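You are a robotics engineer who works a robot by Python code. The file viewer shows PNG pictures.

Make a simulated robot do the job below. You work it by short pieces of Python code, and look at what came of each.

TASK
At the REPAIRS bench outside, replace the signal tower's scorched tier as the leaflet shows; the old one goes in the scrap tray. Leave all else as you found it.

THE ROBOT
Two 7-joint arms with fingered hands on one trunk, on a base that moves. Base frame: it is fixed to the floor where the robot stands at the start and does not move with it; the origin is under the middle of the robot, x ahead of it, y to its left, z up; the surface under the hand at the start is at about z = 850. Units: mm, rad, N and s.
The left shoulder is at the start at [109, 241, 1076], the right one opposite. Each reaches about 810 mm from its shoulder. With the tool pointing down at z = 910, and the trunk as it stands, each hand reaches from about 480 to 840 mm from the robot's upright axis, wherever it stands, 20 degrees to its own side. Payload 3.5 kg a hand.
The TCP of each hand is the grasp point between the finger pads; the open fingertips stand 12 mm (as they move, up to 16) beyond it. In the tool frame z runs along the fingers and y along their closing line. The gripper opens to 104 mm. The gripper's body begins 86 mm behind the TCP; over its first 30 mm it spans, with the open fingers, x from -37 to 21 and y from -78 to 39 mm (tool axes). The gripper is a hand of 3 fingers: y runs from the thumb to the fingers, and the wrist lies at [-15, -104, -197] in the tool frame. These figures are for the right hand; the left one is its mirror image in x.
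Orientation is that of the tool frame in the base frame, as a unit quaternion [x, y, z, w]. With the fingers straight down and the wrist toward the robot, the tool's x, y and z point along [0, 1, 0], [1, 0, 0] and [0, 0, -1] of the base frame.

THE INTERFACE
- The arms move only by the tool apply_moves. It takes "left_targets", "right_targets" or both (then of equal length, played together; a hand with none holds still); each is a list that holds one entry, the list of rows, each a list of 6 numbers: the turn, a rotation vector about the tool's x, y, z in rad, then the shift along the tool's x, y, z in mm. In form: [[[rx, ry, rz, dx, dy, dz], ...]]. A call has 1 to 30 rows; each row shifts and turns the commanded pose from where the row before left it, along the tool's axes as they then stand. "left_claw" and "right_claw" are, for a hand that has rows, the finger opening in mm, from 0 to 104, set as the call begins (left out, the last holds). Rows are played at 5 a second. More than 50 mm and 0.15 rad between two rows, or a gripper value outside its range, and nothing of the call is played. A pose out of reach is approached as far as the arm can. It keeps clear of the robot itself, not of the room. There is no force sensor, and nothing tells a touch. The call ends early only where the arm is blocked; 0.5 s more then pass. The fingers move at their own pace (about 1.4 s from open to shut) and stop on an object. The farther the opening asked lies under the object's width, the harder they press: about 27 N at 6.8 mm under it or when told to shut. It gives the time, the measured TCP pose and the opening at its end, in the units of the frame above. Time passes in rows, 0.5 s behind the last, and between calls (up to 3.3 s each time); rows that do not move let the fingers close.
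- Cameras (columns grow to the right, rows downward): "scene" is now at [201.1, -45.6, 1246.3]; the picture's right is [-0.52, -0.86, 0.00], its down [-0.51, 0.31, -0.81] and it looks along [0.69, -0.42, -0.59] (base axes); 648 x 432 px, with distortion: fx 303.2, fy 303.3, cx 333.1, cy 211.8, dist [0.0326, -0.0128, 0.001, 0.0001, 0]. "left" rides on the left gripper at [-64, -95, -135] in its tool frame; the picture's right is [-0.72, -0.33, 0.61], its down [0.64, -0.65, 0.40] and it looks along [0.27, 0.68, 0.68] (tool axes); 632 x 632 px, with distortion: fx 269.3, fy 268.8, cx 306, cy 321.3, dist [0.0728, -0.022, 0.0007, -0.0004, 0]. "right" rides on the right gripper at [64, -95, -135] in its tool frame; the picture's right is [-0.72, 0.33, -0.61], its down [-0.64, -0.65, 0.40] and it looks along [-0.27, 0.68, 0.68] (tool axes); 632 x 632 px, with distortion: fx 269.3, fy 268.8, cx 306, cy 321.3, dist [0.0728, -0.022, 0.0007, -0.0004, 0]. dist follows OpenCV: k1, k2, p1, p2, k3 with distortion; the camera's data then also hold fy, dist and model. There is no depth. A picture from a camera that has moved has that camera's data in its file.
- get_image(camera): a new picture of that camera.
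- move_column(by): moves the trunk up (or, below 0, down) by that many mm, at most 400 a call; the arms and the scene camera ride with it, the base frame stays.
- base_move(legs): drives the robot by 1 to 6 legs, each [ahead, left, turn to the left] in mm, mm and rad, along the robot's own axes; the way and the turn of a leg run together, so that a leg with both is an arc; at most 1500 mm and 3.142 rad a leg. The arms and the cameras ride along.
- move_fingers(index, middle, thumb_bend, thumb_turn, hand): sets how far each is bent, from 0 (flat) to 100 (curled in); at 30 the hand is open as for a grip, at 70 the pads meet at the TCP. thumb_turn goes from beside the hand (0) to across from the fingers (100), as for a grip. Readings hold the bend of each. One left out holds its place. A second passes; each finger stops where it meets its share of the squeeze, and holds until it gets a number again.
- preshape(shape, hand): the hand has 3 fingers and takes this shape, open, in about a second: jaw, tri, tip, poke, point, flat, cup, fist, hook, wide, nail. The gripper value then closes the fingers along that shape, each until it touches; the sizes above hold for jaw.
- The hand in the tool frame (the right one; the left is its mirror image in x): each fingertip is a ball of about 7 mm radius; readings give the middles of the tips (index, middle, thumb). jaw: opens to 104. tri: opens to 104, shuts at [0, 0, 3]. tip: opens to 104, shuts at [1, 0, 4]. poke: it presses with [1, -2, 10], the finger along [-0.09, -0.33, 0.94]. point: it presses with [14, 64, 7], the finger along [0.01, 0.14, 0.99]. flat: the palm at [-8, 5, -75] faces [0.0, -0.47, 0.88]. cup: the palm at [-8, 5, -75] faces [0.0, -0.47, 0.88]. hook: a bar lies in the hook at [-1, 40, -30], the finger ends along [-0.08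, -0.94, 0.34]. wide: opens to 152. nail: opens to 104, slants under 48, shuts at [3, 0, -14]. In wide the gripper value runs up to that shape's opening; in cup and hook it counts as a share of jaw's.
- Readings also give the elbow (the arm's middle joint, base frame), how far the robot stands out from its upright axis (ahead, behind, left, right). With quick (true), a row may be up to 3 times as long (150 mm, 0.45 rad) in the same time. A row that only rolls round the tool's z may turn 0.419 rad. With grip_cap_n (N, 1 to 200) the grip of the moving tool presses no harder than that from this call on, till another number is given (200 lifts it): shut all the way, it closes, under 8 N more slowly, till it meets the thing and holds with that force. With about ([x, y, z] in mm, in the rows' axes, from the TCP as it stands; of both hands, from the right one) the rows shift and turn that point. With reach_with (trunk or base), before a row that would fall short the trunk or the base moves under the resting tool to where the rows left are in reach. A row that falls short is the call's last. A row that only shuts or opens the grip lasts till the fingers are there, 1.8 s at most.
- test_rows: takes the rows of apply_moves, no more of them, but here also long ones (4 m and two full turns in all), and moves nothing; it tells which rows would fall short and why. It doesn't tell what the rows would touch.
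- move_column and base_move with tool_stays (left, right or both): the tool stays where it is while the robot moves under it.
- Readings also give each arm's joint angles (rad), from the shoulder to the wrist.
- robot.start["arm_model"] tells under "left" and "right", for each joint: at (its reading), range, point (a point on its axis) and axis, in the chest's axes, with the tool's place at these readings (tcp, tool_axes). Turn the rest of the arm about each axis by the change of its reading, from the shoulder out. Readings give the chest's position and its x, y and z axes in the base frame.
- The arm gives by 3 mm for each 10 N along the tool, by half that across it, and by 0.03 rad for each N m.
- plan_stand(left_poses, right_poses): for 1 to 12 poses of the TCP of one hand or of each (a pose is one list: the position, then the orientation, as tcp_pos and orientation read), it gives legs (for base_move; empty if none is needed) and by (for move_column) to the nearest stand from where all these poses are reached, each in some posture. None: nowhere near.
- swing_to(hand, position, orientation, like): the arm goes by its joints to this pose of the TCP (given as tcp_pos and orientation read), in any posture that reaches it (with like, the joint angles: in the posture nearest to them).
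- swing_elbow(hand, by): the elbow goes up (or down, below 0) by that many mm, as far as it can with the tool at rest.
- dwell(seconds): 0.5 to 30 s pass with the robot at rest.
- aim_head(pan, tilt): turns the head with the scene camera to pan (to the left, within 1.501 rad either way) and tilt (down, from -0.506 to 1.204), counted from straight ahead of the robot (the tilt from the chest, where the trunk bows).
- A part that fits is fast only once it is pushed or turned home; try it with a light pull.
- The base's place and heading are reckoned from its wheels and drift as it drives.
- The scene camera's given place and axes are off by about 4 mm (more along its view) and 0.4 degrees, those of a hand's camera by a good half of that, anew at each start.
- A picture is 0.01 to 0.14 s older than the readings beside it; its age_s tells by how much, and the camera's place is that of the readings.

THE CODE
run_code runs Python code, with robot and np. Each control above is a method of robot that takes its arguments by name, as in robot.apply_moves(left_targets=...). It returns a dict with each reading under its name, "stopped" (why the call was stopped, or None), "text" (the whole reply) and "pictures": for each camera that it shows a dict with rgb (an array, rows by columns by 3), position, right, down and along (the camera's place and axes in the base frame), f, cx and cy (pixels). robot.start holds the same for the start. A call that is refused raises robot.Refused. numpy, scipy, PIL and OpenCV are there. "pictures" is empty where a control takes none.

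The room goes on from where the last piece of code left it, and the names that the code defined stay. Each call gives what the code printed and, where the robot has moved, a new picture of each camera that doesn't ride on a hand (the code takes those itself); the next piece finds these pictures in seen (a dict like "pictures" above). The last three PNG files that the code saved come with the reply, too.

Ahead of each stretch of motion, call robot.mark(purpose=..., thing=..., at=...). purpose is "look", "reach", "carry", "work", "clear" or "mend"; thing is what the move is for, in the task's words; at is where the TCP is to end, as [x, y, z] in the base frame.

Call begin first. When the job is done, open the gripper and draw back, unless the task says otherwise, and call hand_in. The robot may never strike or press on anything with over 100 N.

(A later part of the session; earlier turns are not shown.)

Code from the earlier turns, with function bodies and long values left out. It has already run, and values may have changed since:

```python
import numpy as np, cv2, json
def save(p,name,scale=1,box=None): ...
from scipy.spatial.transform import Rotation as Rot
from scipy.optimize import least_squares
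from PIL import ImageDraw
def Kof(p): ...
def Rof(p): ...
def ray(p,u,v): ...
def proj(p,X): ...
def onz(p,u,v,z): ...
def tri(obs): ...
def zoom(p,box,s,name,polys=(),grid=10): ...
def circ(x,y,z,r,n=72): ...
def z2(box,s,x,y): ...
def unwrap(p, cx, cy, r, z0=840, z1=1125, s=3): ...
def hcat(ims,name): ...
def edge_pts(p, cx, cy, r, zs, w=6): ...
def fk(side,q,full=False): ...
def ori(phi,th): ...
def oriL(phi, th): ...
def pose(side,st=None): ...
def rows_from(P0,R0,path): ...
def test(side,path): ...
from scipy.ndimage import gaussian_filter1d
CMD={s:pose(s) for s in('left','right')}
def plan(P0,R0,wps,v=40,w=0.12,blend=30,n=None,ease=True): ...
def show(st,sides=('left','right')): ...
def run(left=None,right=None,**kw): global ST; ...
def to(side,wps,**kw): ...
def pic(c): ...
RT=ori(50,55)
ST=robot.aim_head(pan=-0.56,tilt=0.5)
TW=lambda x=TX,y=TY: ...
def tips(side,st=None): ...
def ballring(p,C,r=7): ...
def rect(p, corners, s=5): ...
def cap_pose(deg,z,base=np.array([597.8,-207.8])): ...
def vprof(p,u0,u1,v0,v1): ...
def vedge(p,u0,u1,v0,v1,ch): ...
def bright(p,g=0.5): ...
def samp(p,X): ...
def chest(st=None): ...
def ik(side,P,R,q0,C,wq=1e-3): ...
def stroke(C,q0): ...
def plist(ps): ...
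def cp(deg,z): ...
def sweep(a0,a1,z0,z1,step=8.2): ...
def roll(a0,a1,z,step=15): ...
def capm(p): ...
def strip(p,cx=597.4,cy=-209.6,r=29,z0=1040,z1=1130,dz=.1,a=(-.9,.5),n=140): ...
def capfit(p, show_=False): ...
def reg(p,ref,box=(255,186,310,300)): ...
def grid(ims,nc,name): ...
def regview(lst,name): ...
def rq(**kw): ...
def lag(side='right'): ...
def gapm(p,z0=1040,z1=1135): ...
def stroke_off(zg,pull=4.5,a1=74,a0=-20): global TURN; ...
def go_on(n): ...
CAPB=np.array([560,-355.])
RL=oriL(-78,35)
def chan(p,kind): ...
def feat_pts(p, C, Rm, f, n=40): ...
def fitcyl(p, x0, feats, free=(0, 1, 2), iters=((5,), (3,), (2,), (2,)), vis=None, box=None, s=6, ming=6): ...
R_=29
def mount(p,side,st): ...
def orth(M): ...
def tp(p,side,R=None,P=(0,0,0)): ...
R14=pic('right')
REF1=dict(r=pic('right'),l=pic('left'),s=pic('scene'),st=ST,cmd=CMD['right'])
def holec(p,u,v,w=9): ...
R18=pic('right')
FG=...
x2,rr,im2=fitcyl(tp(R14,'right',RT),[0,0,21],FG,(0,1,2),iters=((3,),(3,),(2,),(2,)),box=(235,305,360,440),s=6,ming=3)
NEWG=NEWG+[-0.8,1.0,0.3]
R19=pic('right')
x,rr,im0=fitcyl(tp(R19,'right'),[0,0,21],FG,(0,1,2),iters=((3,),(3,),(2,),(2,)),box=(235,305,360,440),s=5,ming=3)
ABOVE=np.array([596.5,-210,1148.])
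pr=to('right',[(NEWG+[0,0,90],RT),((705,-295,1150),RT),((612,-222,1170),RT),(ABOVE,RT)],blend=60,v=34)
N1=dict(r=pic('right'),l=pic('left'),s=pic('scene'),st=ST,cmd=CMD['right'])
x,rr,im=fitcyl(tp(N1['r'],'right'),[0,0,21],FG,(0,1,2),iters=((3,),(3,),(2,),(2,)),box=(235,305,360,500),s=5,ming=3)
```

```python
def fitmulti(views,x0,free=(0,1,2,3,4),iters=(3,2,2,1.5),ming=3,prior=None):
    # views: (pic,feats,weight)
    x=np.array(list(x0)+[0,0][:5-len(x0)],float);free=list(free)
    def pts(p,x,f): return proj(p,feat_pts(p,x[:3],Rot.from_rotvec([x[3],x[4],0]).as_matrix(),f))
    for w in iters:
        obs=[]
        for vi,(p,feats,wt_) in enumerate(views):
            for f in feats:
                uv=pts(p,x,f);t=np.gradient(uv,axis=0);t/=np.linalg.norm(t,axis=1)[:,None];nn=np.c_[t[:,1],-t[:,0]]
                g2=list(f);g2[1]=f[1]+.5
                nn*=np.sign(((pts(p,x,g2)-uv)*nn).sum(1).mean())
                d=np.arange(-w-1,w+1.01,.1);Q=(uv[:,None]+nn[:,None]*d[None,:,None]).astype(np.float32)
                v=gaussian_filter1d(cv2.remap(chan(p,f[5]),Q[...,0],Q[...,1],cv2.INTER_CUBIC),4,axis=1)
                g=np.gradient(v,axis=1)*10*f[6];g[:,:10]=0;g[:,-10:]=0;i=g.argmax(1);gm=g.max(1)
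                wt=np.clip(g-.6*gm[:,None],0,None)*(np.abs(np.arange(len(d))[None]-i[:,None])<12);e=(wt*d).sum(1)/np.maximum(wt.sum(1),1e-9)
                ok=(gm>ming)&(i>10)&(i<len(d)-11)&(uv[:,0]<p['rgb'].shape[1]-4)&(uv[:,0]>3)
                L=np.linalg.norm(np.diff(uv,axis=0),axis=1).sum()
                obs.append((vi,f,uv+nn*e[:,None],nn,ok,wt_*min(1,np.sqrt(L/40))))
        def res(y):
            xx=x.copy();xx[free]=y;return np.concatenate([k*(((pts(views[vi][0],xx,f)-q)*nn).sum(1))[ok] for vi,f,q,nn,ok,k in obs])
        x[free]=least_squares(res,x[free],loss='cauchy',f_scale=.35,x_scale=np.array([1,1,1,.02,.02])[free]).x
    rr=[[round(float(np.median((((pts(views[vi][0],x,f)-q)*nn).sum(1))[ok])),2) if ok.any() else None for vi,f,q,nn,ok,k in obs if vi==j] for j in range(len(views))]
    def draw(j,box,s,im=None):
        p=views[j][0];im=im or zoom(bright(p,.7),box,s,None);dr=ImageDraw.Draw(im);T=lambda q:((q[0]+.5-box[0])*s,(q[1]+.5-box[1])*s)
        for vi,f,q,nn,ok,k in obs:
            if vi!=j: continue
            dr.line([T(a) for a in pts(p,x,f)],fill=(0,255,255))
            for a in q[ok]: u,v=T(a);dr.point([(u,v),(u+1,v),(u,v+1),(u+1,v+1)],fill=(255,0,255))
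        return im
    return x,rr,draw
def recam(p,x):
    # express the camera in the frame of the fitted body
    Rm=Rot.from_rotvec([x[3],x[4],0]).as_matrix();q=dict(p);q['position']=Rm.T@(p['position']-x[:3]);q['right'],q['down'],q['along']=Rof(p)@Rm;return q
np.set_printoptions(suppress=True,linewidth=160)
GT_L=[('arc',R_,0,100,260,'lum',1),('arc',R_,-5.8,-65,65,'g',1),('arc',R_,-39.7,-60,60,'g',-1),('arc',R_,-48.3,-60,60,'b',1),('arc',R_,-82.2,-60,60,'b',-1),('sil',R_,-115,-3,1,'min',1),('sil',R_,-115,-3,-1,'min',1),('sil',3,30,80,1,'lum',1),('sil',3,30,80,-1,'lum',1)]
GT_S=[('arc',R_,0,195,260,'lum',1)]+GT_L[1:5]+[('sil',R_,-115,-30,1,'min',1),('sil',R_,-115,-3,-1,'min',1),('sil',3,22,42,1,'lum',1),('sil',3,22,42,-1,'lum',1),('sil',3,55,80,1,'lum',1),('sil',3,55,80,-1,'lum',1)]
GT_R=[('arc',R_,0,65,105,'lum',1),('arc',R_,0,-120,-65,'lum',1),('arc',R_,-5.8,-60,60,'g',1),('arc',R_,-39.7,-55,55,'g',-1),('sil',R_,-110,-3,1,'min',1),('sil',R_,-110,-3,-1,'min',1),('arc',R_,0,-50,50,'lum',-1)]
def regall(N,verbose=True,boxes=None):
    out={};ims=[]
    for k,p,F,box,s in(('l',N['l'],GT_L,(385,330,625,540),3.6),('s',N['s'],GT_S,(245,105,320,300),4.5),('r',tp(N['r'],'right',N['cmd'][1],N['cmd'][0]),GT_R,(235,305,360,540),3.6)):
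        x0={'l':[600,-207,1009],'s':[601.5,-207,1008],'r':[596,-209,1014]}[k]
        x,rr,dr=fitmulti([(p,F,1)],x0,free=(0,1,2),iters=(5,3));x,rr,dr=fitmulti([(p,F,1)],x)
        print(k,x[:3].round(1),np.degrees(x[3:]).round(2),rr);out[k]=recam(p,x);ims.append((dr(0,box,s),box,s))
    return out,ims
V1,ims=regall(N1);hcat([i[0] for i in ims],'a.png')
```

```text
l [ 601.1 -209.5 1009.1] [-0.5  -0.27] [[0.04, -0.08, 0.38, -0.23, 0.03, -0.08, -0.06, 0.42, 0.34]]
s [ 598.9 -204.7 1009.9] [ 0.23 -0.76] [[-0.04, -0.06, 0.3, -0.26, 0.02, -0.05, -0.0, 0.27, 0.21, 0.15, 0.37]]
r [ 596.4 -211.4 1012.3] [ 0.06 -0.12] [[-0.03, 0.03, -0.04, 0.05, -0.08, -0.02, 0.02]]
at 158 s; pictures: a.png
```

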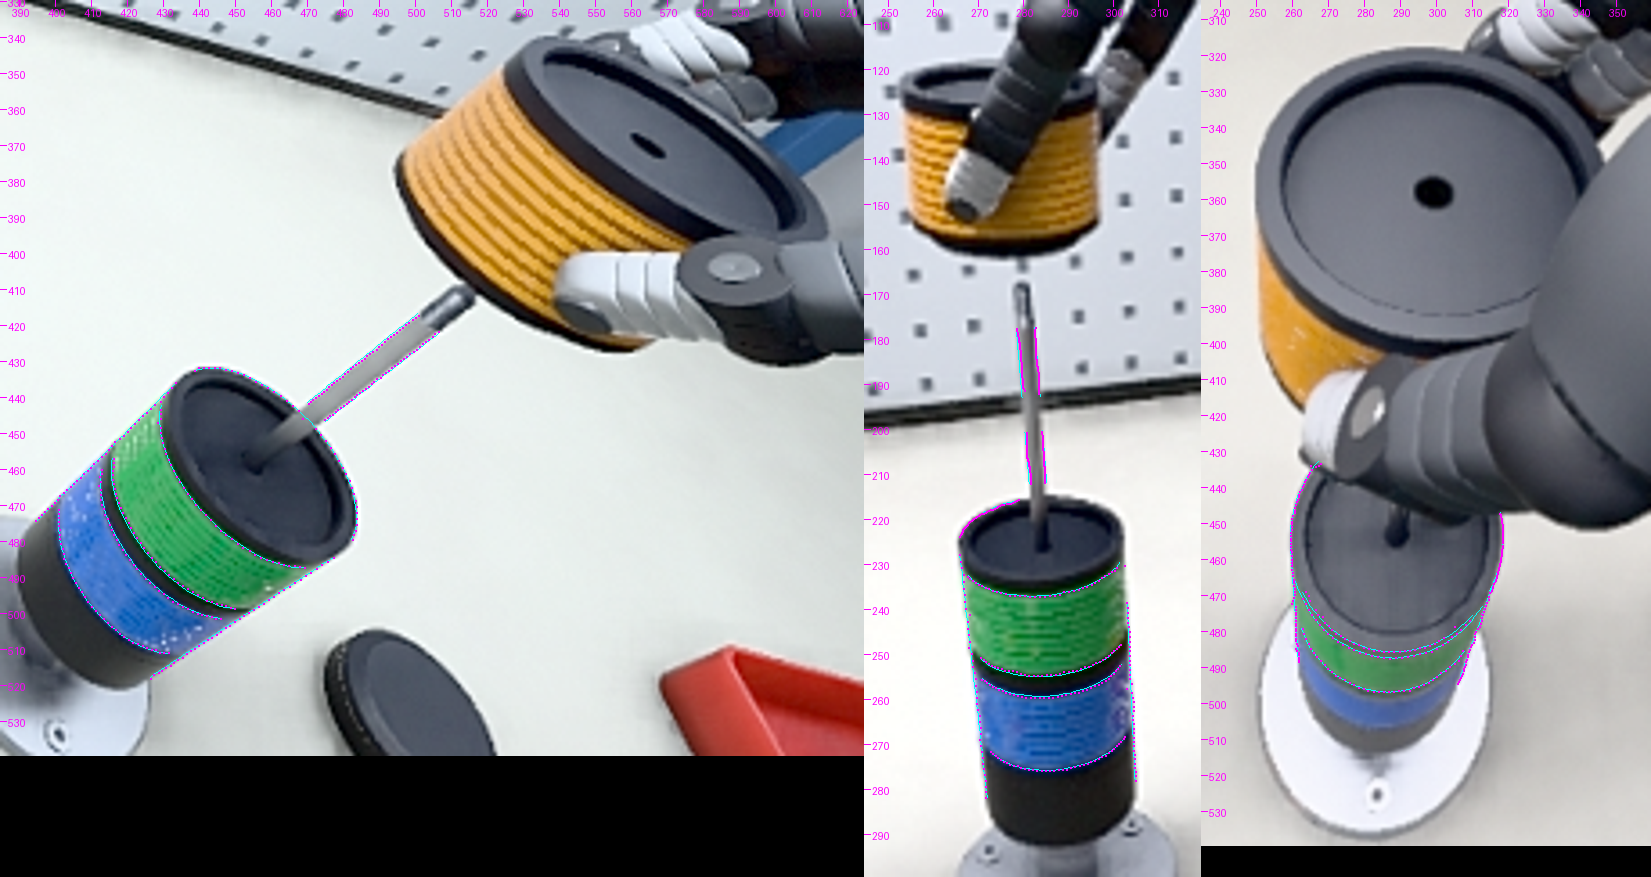

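```python
HT_L=[('arc',R_,0,100,130,'lum',1),('arc',R_,-5.8,-70,15,'r',1),('arc',R_,-39.7,-70,15,'r',-1),('arc',R_,-42.3,-70,70,'lum',1),('sil',R_,-38,-3,-1,'min',1),('arc',3.6,-4,0,360,'lum',1),('arc',R_,0,205,262,'lum',1)]
HT_S=[('arc',R_,-5.8,-70,-30,'r',1),('arc',R_,-5.8,25,70,'r',1),('arc',R_,-39.7,-65,65,'r',-1),('sil',R_,-38,-3,-1,'min',1),('sil',R_,-38,-22,1,'min',1),('arc',R_,0,195,262,'lum',1)]
HT_R=[('arc',R_,0,195,270,'lum',1),('arc',R_,-5.8,-70,-5,'r',1),('sil',R_,-36,-3,-1,'min',1),('arc',R_,0,-65,15,'lum',-1),('arc',3.6,-4,0,360,'lum',1),('arc',24.3,-4,110,255,'lum',-1),('arc',R_,-42.3,-75,-45,'lum',1)]
def axis_at(x,dz): return (x[:3]+Rot.from_rotvec([x[3],x[4],0]).apply([0,0,dz])).round(2)
def held(V,z0,FS=None,x0=None,name='a.png',boxes=None,keys='lsr'):
    FS=FS or dict(l=HT_L,s=HT_S,r=HT_R)
    views=[(V[k],FS[k],1) for k in keys]
    x,rr,dr=fitmulti(views,x0 if x0 is not None else [0,0,z0],iters=(5,3,2,2,1.5))
    print('joint top',x[:3].round(2),'tilt',np.degrees(x[3:]).round(2),'bottom',axis_at(x,-46.5),rr)
    for j,k in enumerate(keys):
        y,r2,_=fitmulti([views[j]],x,iters=(2,1.5));print('  ',k,y[:3].round(2),np.degrees(y[3:]).round(2),axis_at(y,-46.5))
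    boxes=boxes or dict(l=((470,325,630,450),4.5),s=((245,110,310,190),7),r=((240,310,355,430),4.6))
    hcat([dr(j,*boxes[k]) for j,k in enumerate(keys)],name);return x
V0,_=regall(REF1)
xo=held(V0,138,name='b.png');xn=held(V1,158)
```

```text
l [ 601.1 -209.5 1009.1] [-0.52 -0.24] [[0.03, -0.07, 0.36, -0.28, 0.03, -0.08, -0.09, 0.33, 0.39]]
s [ 599.3 -204.8 1009.5] [ 0.27 -0.73] [[-0.05, -0.09, 0.31, -0.3, 0.03, -0.07, 0.0, 0.29, 0.18, 0.14, 0.41]]
r [ 596.5 -210.1 1012.7] [ 0.01 -0.33] [[-0.06, 0.04, 0.05, -0.0, -0.05, -0.01, -0.03]]
joint top [ -1.18  -0.23 136.78] tilt [ 1.53 -0.15] bottom [-1.06  1.01 90.3 ] [[0.11, 0.36, 1.05, 0.32, -1.12, 0.12, -1.02], [0.04, 0.94, 1.16, -0.39, -0.0, -0.61], [0.09, 0.07, -0.07, -0.09, 0.31, 0.89, 0.49]]
   l [ -0.02  -0.88 136.89] [ 1.2  -0.58] [ 0.45  0.1  90.41]
   s [  5.54  -2.06 136.  ] [ 0.15 -0.56] [ 6.   -1.94 89.51]
   r [  0.22  -0.5  134.47] [ 1.51 -0.89] [ 0.95  0.73 87.99]
joint top [ -0.48   1.41 158.25] tilt [ 1.79 -0.98] bottom [  0.32   2.86 111.78] [[0.21, 0.55, 1.05, 0.15, -0.06, -0.05, -0.85], [0.13, 0.92, 1.1, 0.35, 0.67, -0.43], [-0.03, 0.01, 0.14, -0.08, 0.53, 0.88, 0.16]]
   l [  1.64  -1.68 157.13] [ 1.56 -0.6 ] [  2.13  -0.41 110.65]
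   s [ 10.66  -2.43 156.34] [ 1.2  -0.96] [ 11.44  -1.45 109.86]
   r [  0.73   1.2  156.27] [ 1.76 -1.5 ] [  1.95   2.63 109.81]
at 158 s; pictures: b.png, a.png
```

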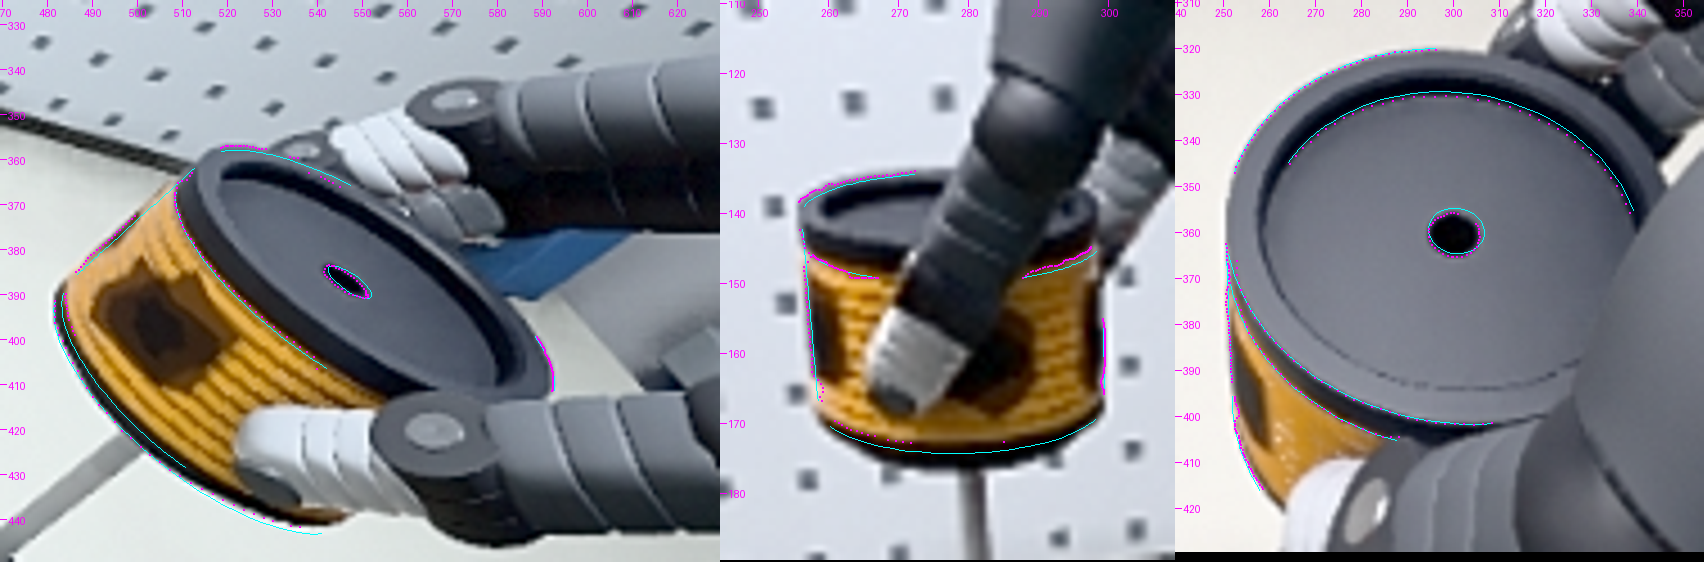

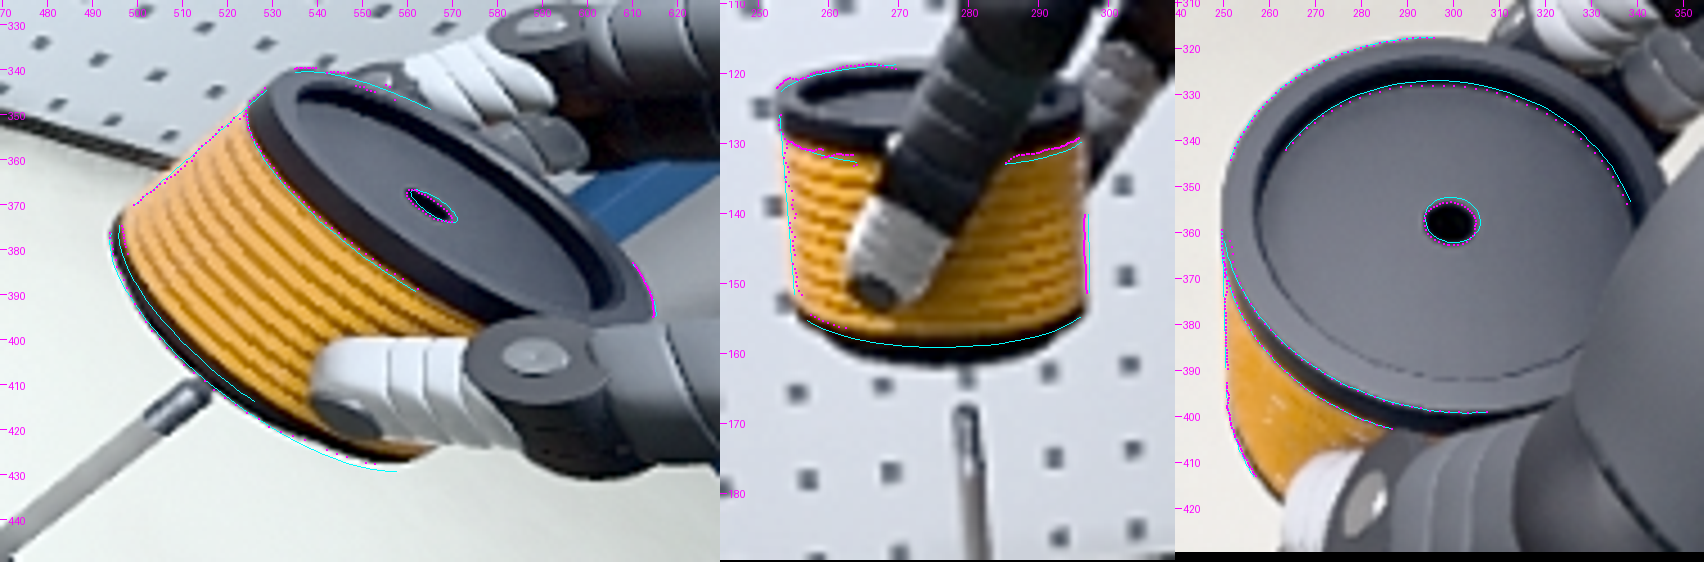

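```python
RT2=Rot.from_rotvec(np.radians([-1.7,1.0,0])).as_matrix()@RT
P1=np.array([596.3,-212.0,1138.])
robot.mark(purpose="carry",thing="new orange tier",at=P1.tolist())
run(right=to('right',[(P1,RT2)],n=2))
def snap(side='right'): return dict(r=pic('right'),l=pic('left'),s=pic('scene'),st=ST,cmd=CMD['right'],cmdl=CMD['left'])
N2=snap();V2,_=regall(N2)
HT_L[2]=('arc',R_,-38.8,-70,15,'r',-1);HT_S[2]=('arc',R_,-38.8,-65,65,'r',-1);HT_L[3]=('arc',R_,-42,-70,70,'lum',1)
HT_L[5]=('arc',3.4,-4.3,0,360,'lum',1);HT_R[4]=('arc',3.4,-4.3,0,360,'lum',1);HT_R[5]=('arc',24,-4.3,110,255,'lum',-1)
def lateral(V,x,FS=None,keys='lsr',dz=-46.5):
    FS=FS or dict(l=HT_L,s=HT_S,r=HT_R);A=[];b=[];bt=[]
    for k in keys:
        y,_,_=fitmulti([(V[k],FS[k],1)],x,iters=(2,1.5));c=V[k]['position'][:2];n=np.array([c[1],-c[0]])/np.linalg.norm(c)
        A.append(n);b.append(n@axis_at(y,dz)[:2]);bt.append(n@y[:2])
    A=np.array(A);s=np.linalg.lstsq(A,np.array(b),rcond=None)[0];t=np.linalg.lstsq(A,np.array(bt),rcond=None)[0]
    print('lateral',A.round(2).tolist(),np.round(b,2),'=> bottom',s.round(2),'top',t.round(2));return s,t
xn=held(V2,148);lateral(V2,xn);lateral(V0,xo)
```

```text
right tcp [ 595.5 -210.7 1137.9] err [-0.8  1.3 -0.1] rot err [0.28 0.08 0.37] w 44.0 tips [[6.4, 30.5, 3.7], [-11.1, 29.6, 4.6], [-0.7, -33.3, 2.5]] q [-0.295, 2.368, 0.983, 1.847, 1.553, -1.14, 1.911] elbow [245.8, -434.8, 1268.2]
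t 158.7 stopped None chest [89.4, 0.8, 1083.2]
l [ 601.1 -209.5 1009.1] [-0.54 -0.27] [[0.02, -0.07, 0.41, -0.24, 0.02, -0.08, -0.08, 0.4, 0.39]]
s [ 598.8 -204.6 1009.9] [ 0.22 -0.8 ] [[-0.04, -0.05, 0.32, -0.24, 0.02, -0.06, 0.0, 0.27, 0.21, 0.15, 0.38]]
r [ 596.2 -211.2 1013.5] [-0.08 -0.13] [[-0.05, 0.06, 0.05, 0.03, -0.02, -0.04, 0.08]]
joint top [  0.    -0.44 147.06] tilt [ 0.23 -0.08] bottom [  0.07  -0.25 100.56] [[0.33, 0.62, 1.06, 0.17, -0.57, 0.09, -1.03], [0.19, 0.91, 0.94, 0.29, 0.63, -0.47], [0.12, -0.02, 0.22, -0.08, 0.14, 0.29, 0.21]]
   l [  1.59  -2.01 146.61] [0.37 0.15] [  1.47  -1.71 100.11]
   s [  6.94  -2.64 145.86] [-0.49 -0.23] [ 7.13 -3.04 99.36]
   r [  0.68  -0.61 145.89] [ 0.09 -0.53] [ 1.1  -0.53 99.4 ]
lateral [[0.91, 0.41], [0.37, 0.93], [0.47, 0.88]] [ 0.63 -0.18  0.05] => bottom [ 0.94 -0.51] top [ 0.83 -0.42]
lateral [[0.91, 0.41], [0.37, 0.93], [0.44, 0.9]] [0.43 0.51 0.85] => bottom [0.19 0.65] top [-0.5   0.01]
at 159 s; pictures: scene, a.png
```

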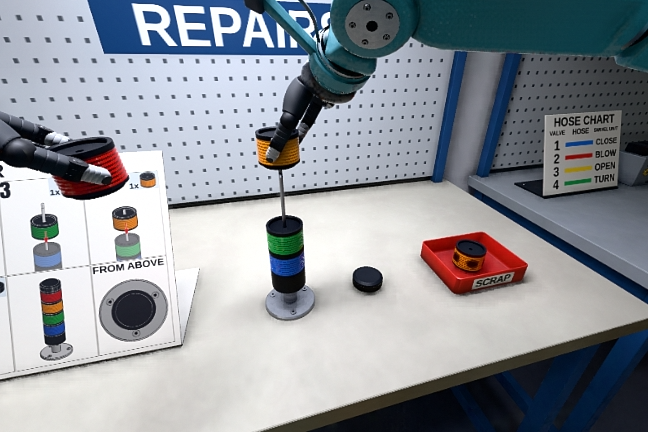

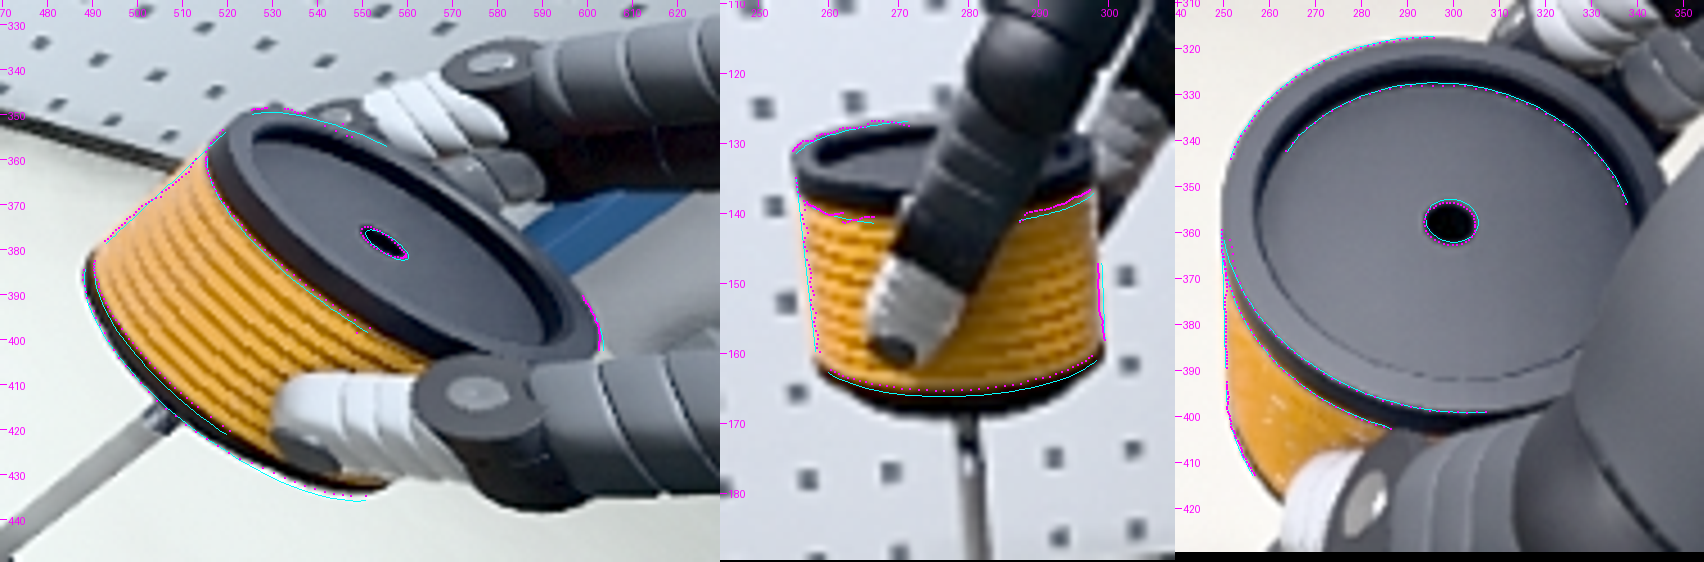

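```python
XY=np.array([595.7,-211.6])
robot.mark(purpose="carry",thing="new orange tier",at=[*XY,1128])
run(right=[(np.array([*XY,z]),RT2) for z in(1136,1133,1130.5,1128)])
N3=snap();V3,_=regall(N3);xn=held(V3,137);lateral(V3,xn)
```

```text
right tcp [ 595.8 -211.2 1129.6] err [0.1 0.4 1.6] rot err [0.28 0.08 0.37] w 44.0 tips [[6.4, 30.5, 3.7], [-11.1, 29.6, 4.6], [-0.7, -33.3, 2.5]] q [-0.3, 2.36, 0.972, 1.873, 1.531, -1.127, 1.936] elbow [243.4, -434.9, 1266.4]
t 159.9 stopped None chest [89.4, 0.8, 1083.2]
l [ 601.  -209.5 1009.1] [-0.53 -0.28] [[0.04, -0.07, 0.38, -0.25, 0.04, -0.09, -0.09, 0.42, 0.33]]
s [ 598.8 -204.7 1009.9] [ 0.23 -0.76] [[-0.07, -0.08, 0.31, -0.29, 0.02, -0.05, 0.01, 0.29, 0.17, 0.12, 0.37]]
r [ 595.7 -210.9 1012.7] [-0.15 -0.26] [[-0.02, 0.04, 0.05, 0.05, -0.1, -0.04, -0.02]]
joint top [  0.19  -0.57 137.87] tilt [ 0.26 -0.08] bottom [ 0.26 -0.36 91.37] [[0.18, 0.35, 0.76, 0.15, -0.29, 0.04, -0.47], [-0.01, 0.62, 0.71, 0.31, 0.21, -0.13], [0.12, -0.0, 0.18, -0.05, 0.14, 0.32, 0.12]]
   l [  1.12  -1.73 137.45] [ 0.26 -0.09] [ 1.19 -1.52 90.95]
   s [  5.82  -2.45 136.59] [-0.66 -0.18] [ 5.96 -2.99 90.09]
   r [  0.83  -0.72 136.76] [ 0.18 -0.41] [ 1.17 -0.58 90.26]
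lateral [[0.91, 0.41], [0.37, 0.93], [0.47, 0.88]] [ 0.46 -0.57  0.04] => bottom [ 0.87 -0.71] top [ 0.51 -0.43]
at 160 s; pictures: scene, a.png
```

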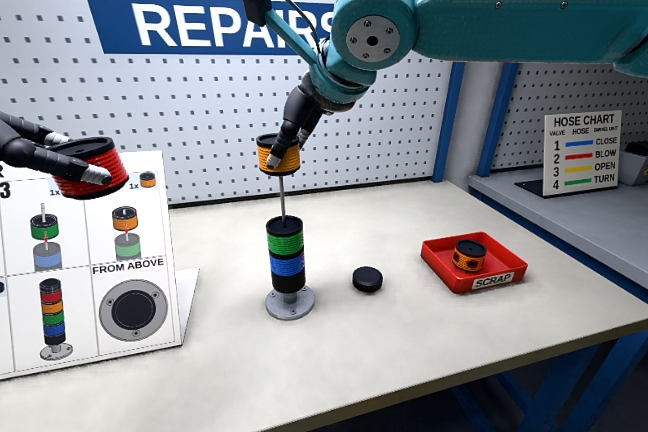

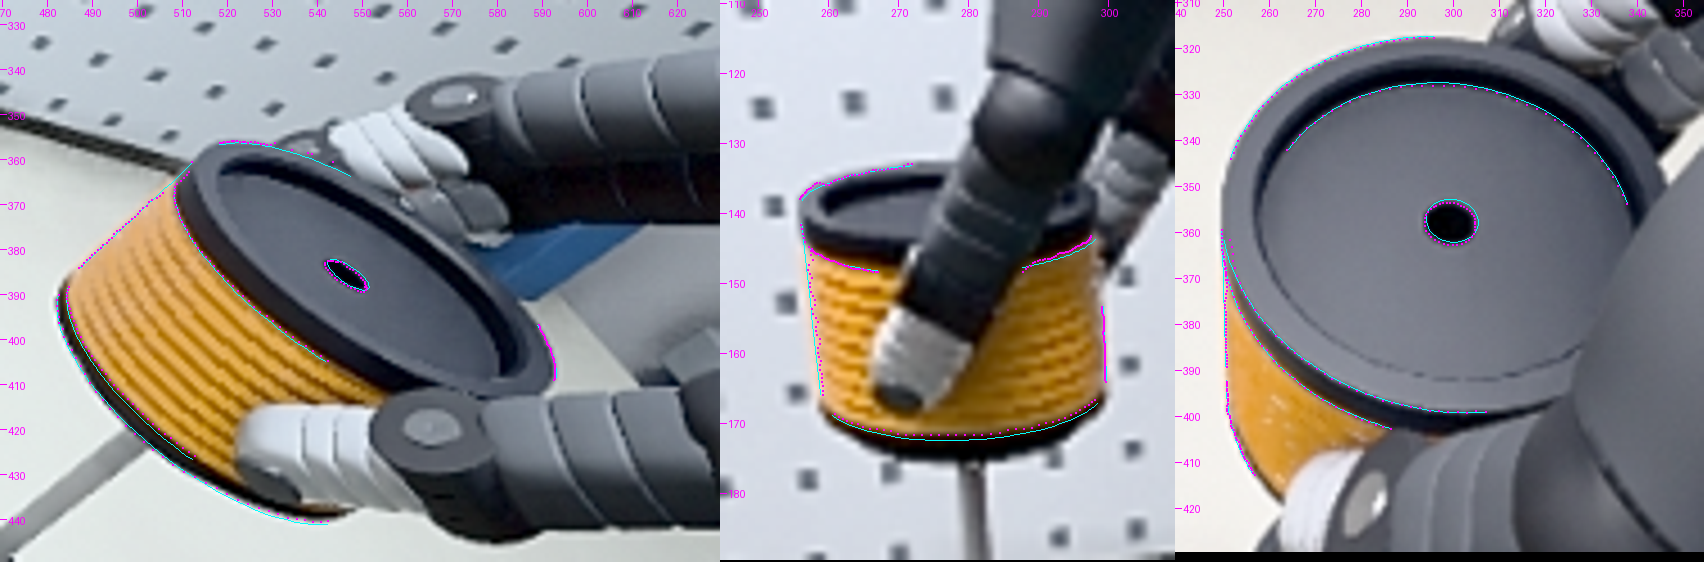

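```python
XY=np.array([595.5,-211.2])
robot.mark(purpose="carry",thing="new orange tier",at=[*XY,1031])
run(right=[(np.array([*XY,z]),RT2) for z in(1125,1121,1117)])
assert lag()[0][2]<3
run(right=[(np.array([*XY,z]),RT2) for z in(1110,1100,1089,1078,1067,1057,1049,1044)])
assert lag()[0][2]<3.5
run(right=[(np.array([*XY,z]),RT2) for z in(1040,1036.5,1033.5,1031)])
N4=snap()
hcat([zoom(N4['l'],(390,380,560,540),4.5,None),zoom(bright(N4['s'],.7),(245,155,325,290),6,None)],'a.png');zoom(N4['r'],(220,270,380,490),4,'b.png')
```

```text
right tcp [ 595.4 -210.  1118.2] err [-0.1  1.2  1.2] rot err [0.28 0.08 0.37] w 44.0 tips [[6.4, 30.5, 3.7], [-11.1, 29.6, 4.6], [-0.7, -33.3, 2.5]] q [-0.309, 2.354, 0.956, 1.901, 1.501, -1.112, 1.967] elbow [242.9, -437.7, 1267.0]
t 160.8 stopped None chest [89.5, 0.7, 1083.2]
right tcp [ 596.2 -209.9 1046.3] err [0.7 1.3 2.3] rot err [0.28 0.08 0.37] w 44.0 tips [[6.4, 30.5, 3.7], [-11.1, 29.6, 4.6], [-0.7, -33.3, 2.5]] q [-0.403, 2.316, 0.883, 2.044, 1.286, -1.038, 2.159] elbow [257.4, -448.6, 1238.7]
t 162.8 stopped None chest [89.9, 0.4, 1081.2]
right tcp [ 594.9 -209.8 1034.7] err [-0.6  1.4  3.7] rot err [ 0.28 -0.17  0.31] w 44.1 tips [[6.4, 30.5, 3.7], [-11.1, 29.6, 4.6], [1.2, -32.8, 2.4]] q [-0.421, 2.314, 0.871, 2.061, 1.248, -1.026, 2.19] elbow [262.6, -451.2, 1237.2]
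t 164.1 stopped None chest [89.5, 0.5, 1081.3]
at 164 s; pictures: scene, a.png, b.png
```

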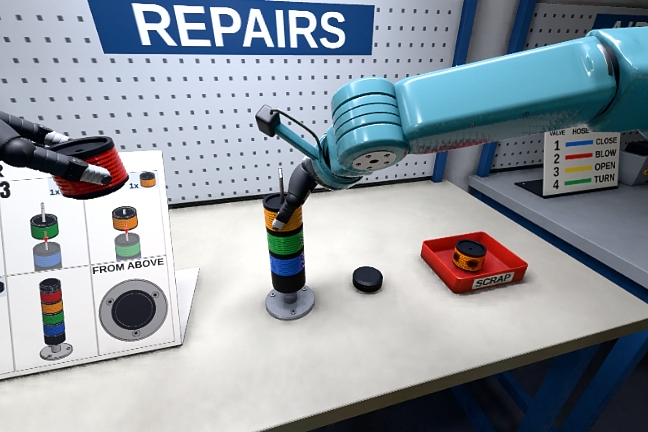

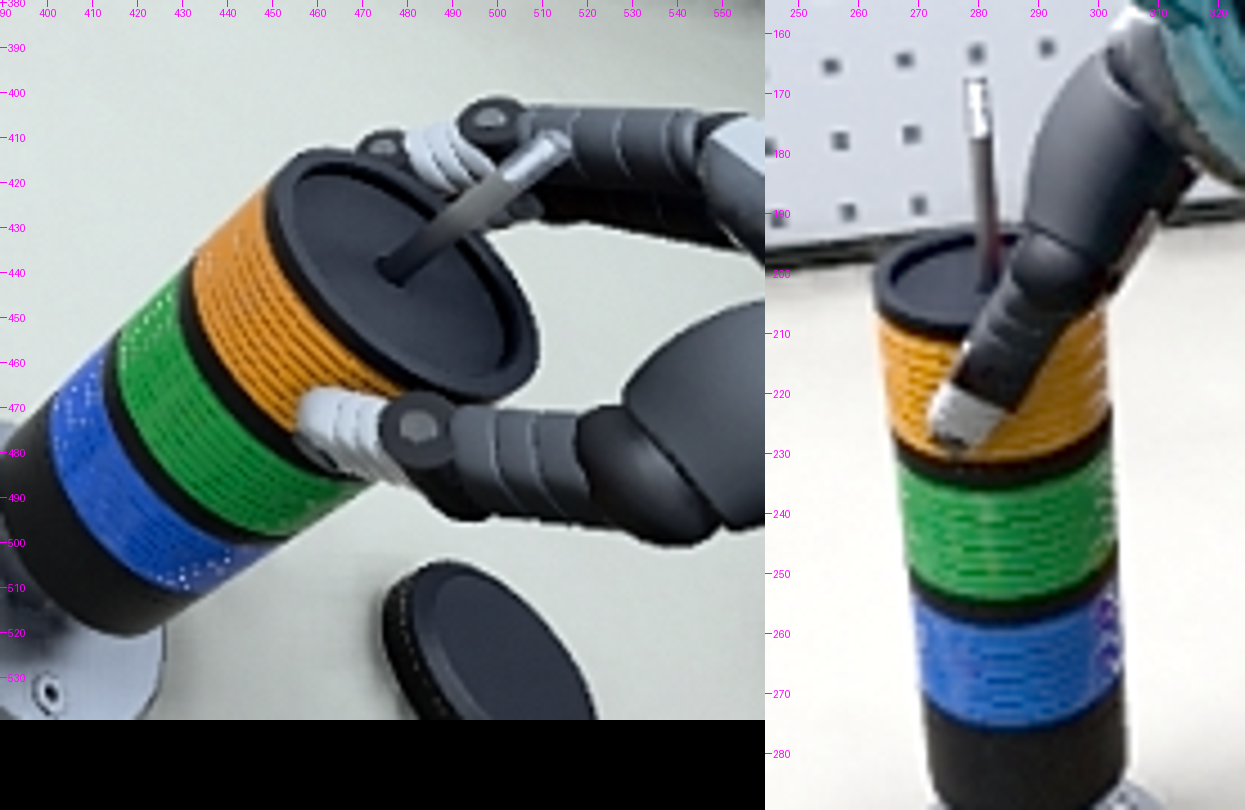

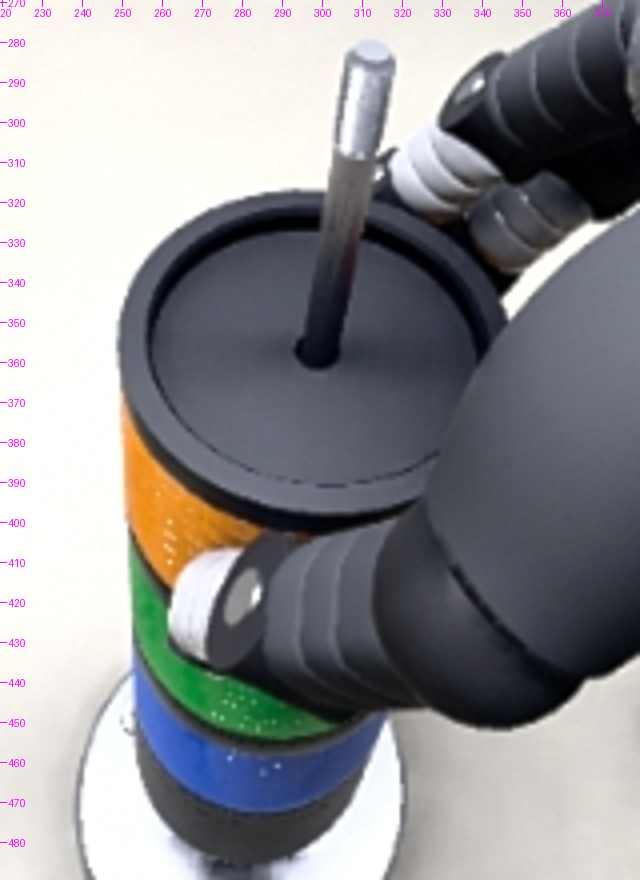

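```python
D30=cp(30,0)[1];VIEW=np.array([*CAPB,1050.])
robot.mark(purpose="clear",thing="new orange tier",at=VIEW.tolist())
run(right=[(np.array([*XY,1033.5]),RT2)]*3,right_claw=80)
back=CMD['right'][0]-52*RT[:,2]
pr=to('right',[(back,RT),(VIEW,D30)],blend=22,v=26)
REDA=np.array([600,-208.3,1143.])
pl=[CMD['left']]*4+to('left',[((597,-150,1156),RL),(REDA,RL)],blend=40,v=30)
print(len(pr),len(pl),ST['right_width'])
print(robot.test_rows(left_targets=[rows_from(*CMD['left'],pl+[pl[-1]]*max(0,len(pr)-len(pl)))],right_targets=[rows_from(*CMD['right'],pr+[pr[-1]]*max(0,len(pl)-len(pr)))])['text'])
assert ST['right_width']>66
robot.mark(purpose="carry",thing="red tier",at=REDA.tolist())
run(left=pl,right=pr)
N5=snap()
hcat([zoom(N5['l'],(230,290,400,560),3.6,None),zoom(bright(N5['s'],.7),(245,110,325,290),5.4,None)],'a.png');zoom(N5['r'],(0,100,330,450),3,'b.png',grid=20)
```

```text
right tcp [ 594.8 -209.9 1034.5] err [-0.7  1.3  1. ] rot err [0.14 0.13 0.36] w 76.9 tips [[6.0, 46.4, 4.3], [-11.2, 45.1, 4.2], [-0.4, -47.5, 2.5]] q [-0.419, 2.314, 0.871, 2.059, 1.251, -1.028, 2.189] elbow [262.6, -451.2, 1237.2]
t 165.2 stopped None chest [89.8, 0.5, 1081.2]
15 13 76.9
every row is in reach
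left fingertips at the last pose, as now bent (base frame): [[629.0, -210.0, 1146.0], [629.0, -200.0, 1132.0], [565.0, -219.0, 1142.0]]
right fingertips at the last pose, as now bent (base frame): [[597.0, -326.0, 1047.0], [605.0, -341.0, 1047.0], [519.0, -378.0, 1048.0]]
left tcp [ 599.6 -209.4 1143.6] err [-0.4 -1.1  0.6] rot err [ 0.24 -0.11 -0.13] w 44.1 tips [[-5.7, 27.7, 3.8], [10.7, 29.7, 4.1], [0.2, -35.5, 3.5]] q [2.192, -0.044, -1.471, 1.302, 1.072, -0.993, 2.138] elbow [388.5, 200.3, 1185.6]
right tcp [ 560.2 -353.6 1051.1] err [0.2 1.4 1.1] rot err [0.21 0.14 0.16] w 78.7 tips [[5.7, 46.5, 3.9], [-11.3, 47.5, 3.9], [-0.4, -47.5, 2.5]] q [-0.426, 2.023, 0.948, 1.604, 2.018, -1.124, -0.136] elbow [219.6, -504.0, 1184.0]
t 168.7 stopped None chest [90.0, 0.5, 1081.2]
at 169 s; pictures: scene, a.png, b.png
```

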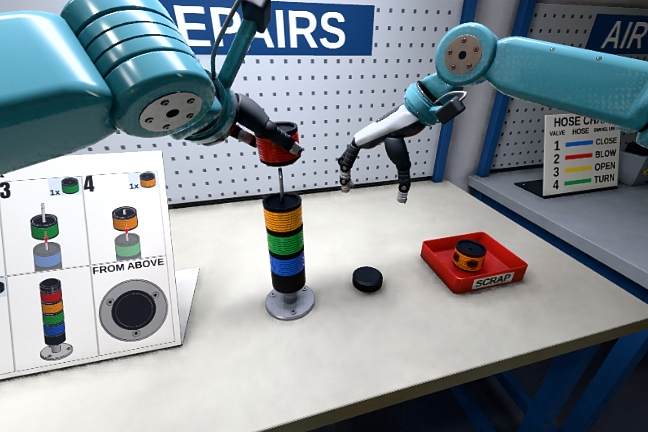

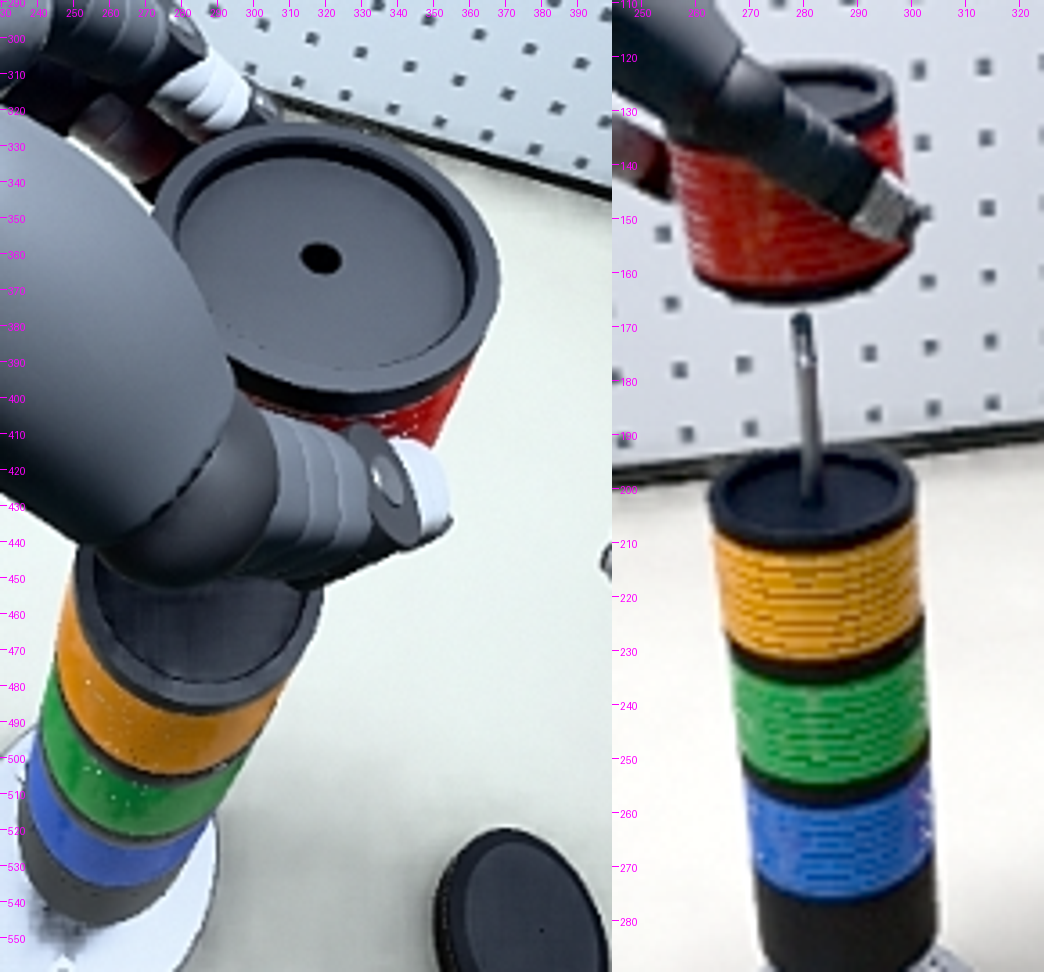

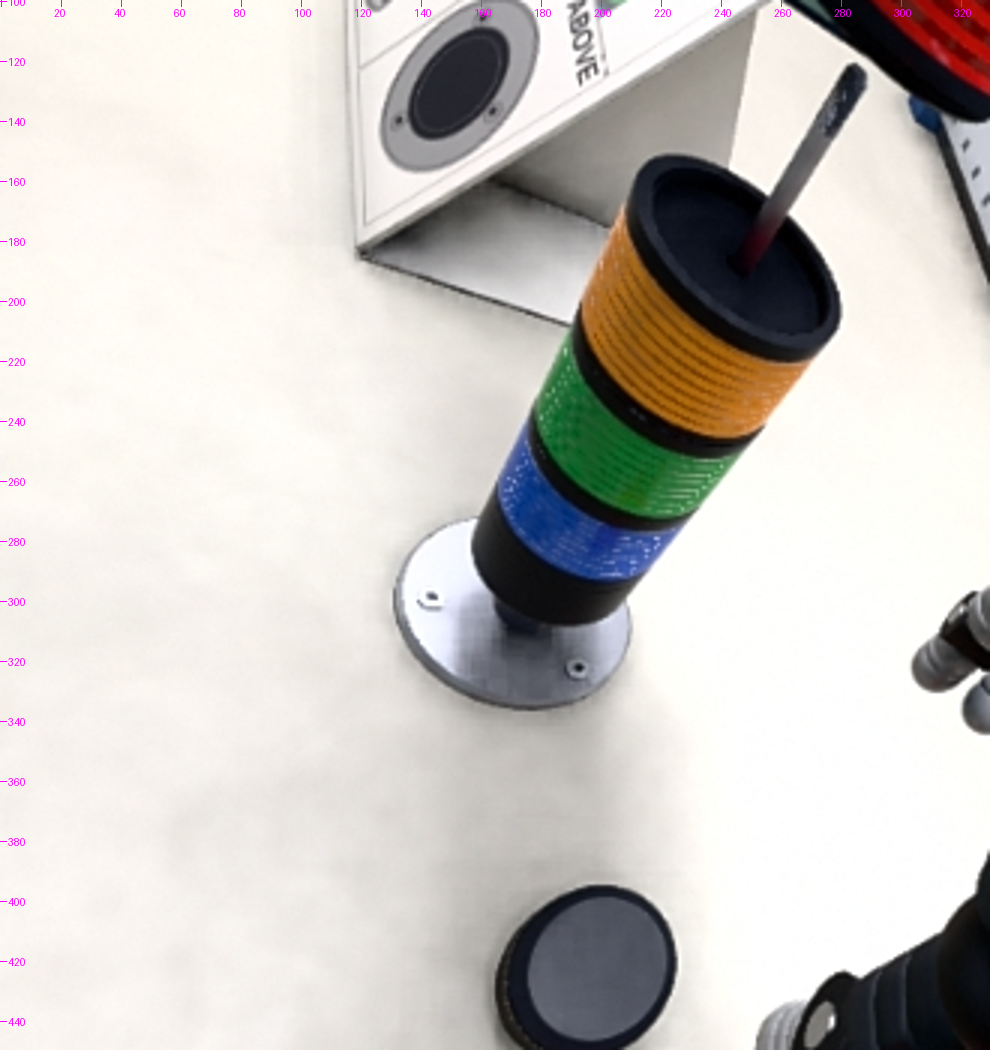

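```python
OT=[('arc',R_,-5.8,-60,60,'r',1),('arc',R_,-39.3,-55,55,'r',-1),('arc',R_,-48.4,-55,55,'g',1),('arc',R_,-82,-55,55,'g',-1)]
OT_R=OT+[('arc',R_,0,100,165,'lum',1),('arc',R_,0,195,260,'lum',1),('sil',R_,-155,-3,1,'min',1),('sil',R_,-155,-3,-1,'min',1),('sil',2.75,20,50,1,'lum',1),('sil',2.75,20,50,-1,'lum',1)]
OT_S=OT+[('arc',R_,0,215,260,'lum',1),('sil',R_,-155,-70,1,'min',1),('sil',R_,-155,-3,-1,'min',1),('sil',2.75,22,40,1,'lum',1),('sil',2.75,22,40,-1,'lum',1)]
OT_L=OT+[('arc',R_,0,-50,50,'lum',-1),('sil',R_,-150,-3,1,'min',1),('sil',R_,-150,-3,-1,'min',1),('arc',R_,0,65,100,'lum',1)]
def regall2(N):
    out={};ims=[]
    for k,p,F,box,s,x0 in(('l',tp(N['l'],'left',N['cmdl'][1],N['cmdl'][0]),OT_L,(225,420,335,560),5,[599,-207,1052]),('s',N['s'],OT_S,(250,160,320,300),5,[599,-205,1052]),('r',N['r'],OT_R,(145,110,300,320),3.4,[597,-210,1054])):
        x,rr,dr=fitmulti([(p,F,1)],x0,free=(0,1,2),iters=(5,3));x,rr,dr=fitmulti([(p,F,1)],x)
        print(k,x[:3].round(1),np.degrees(x[3:]).round(2),rr);out[k]=recam(p,x);ims.append(dr(0,box,s))
    return out,ims
V5,ims=regall2(N5);hcat(ims,'b.png')
RH=dict(l=[('arc',R_,0,95,170,'lum',1),('arc',R_,-5.8,5,65,'r',1),('sil',R_,-28,-3,1,'min',1),('arc',R_,0,-10,65,'lum',-1),('arc',3.4,-4.3,0,360,'lum',1),('arc',24,-4.3,110,255,'lum',-1)],
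 s=[('arc',R_,-5.8,35,70,'r',1),('arc',R_,-38.8,-65,55,'r',-1),('sil',R_,-38,-16,-1,'min',1),('sil',R_,-16,-2,1,'min',1),('arc',R_,0,100,180,'lum',1),('arc',24,-46,-50,50,'lum',1)],
 r=[('arc',R_,-5.8,-10,65,'r',1),('arc',R_,-38.8,-10,65,'r',-1),('sil',R_,-38,-3,1,'min',1),('arc',R_,0,100,200,'lum',1),('arc',24,-46,-45,45,'lum',1)])
BX=dict(l=((260,310,380,440),4.5),s=((245,110,310,190),7),r=((235,0,390,150),4))
xr=held(V5,0,RH,x0=[0,0,111,-.06,-.03],boxes=BX);lateral(V5,xr,RH)
```

```text
l [ 598.2 -207.4 1052.2] [-0.59 -0.16] [[0.03, -0.09, 0.56, 0.01, 0.0, -0.2, -0.12, 0.05]]
s [ 593.6 -202.9 1055.8] [-0.29 -1.91] [[-0.08, 0.25, -0.15, -0.04, 0.02, 0.02, 0.05, -0.06, 0.18]]
r [ 599.1 -206.5 1055.7] [0.12 0.13] [[-0.05, 0.49, -0.42, 0.04, 0.21, -0.37, -0.02, 0.11, -0.01, 0.16]]
joint top [ -0.59   0.58 110.39] tilt [-3.97  0.24] bottom [-0.78 -2.63 64.  ] [[-0.55, 0.18, 0.03, -0.0, -0.04, -0.27], [-0.03, 0.24, 0.27, 1.1, 0.98, -0.39], [-0.44, 0.39, 0.26, 0.21, -1.13]]
   l [  0.22   0.   109.47] [-4.87 -0.48] [ 0.61 -3.95 63.14]
   s [  9.06  -2.55 106.25] [-4.3   1.54] [ 7.81 -6.04 59.9 ]
   r [  1.39   2.66 109.45] [-4.88 -0.74] [ 1.99 -1.29 63.12]
lateral [[0.42, 0.91], [0.37, 0.93], [-0.67, 0.74]] [-3.32 -2.72 -2.29] => bottom [-0.17 -3.22] top [-0.63  0.86]
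at 169 s; pictures: b.png, a.png
```

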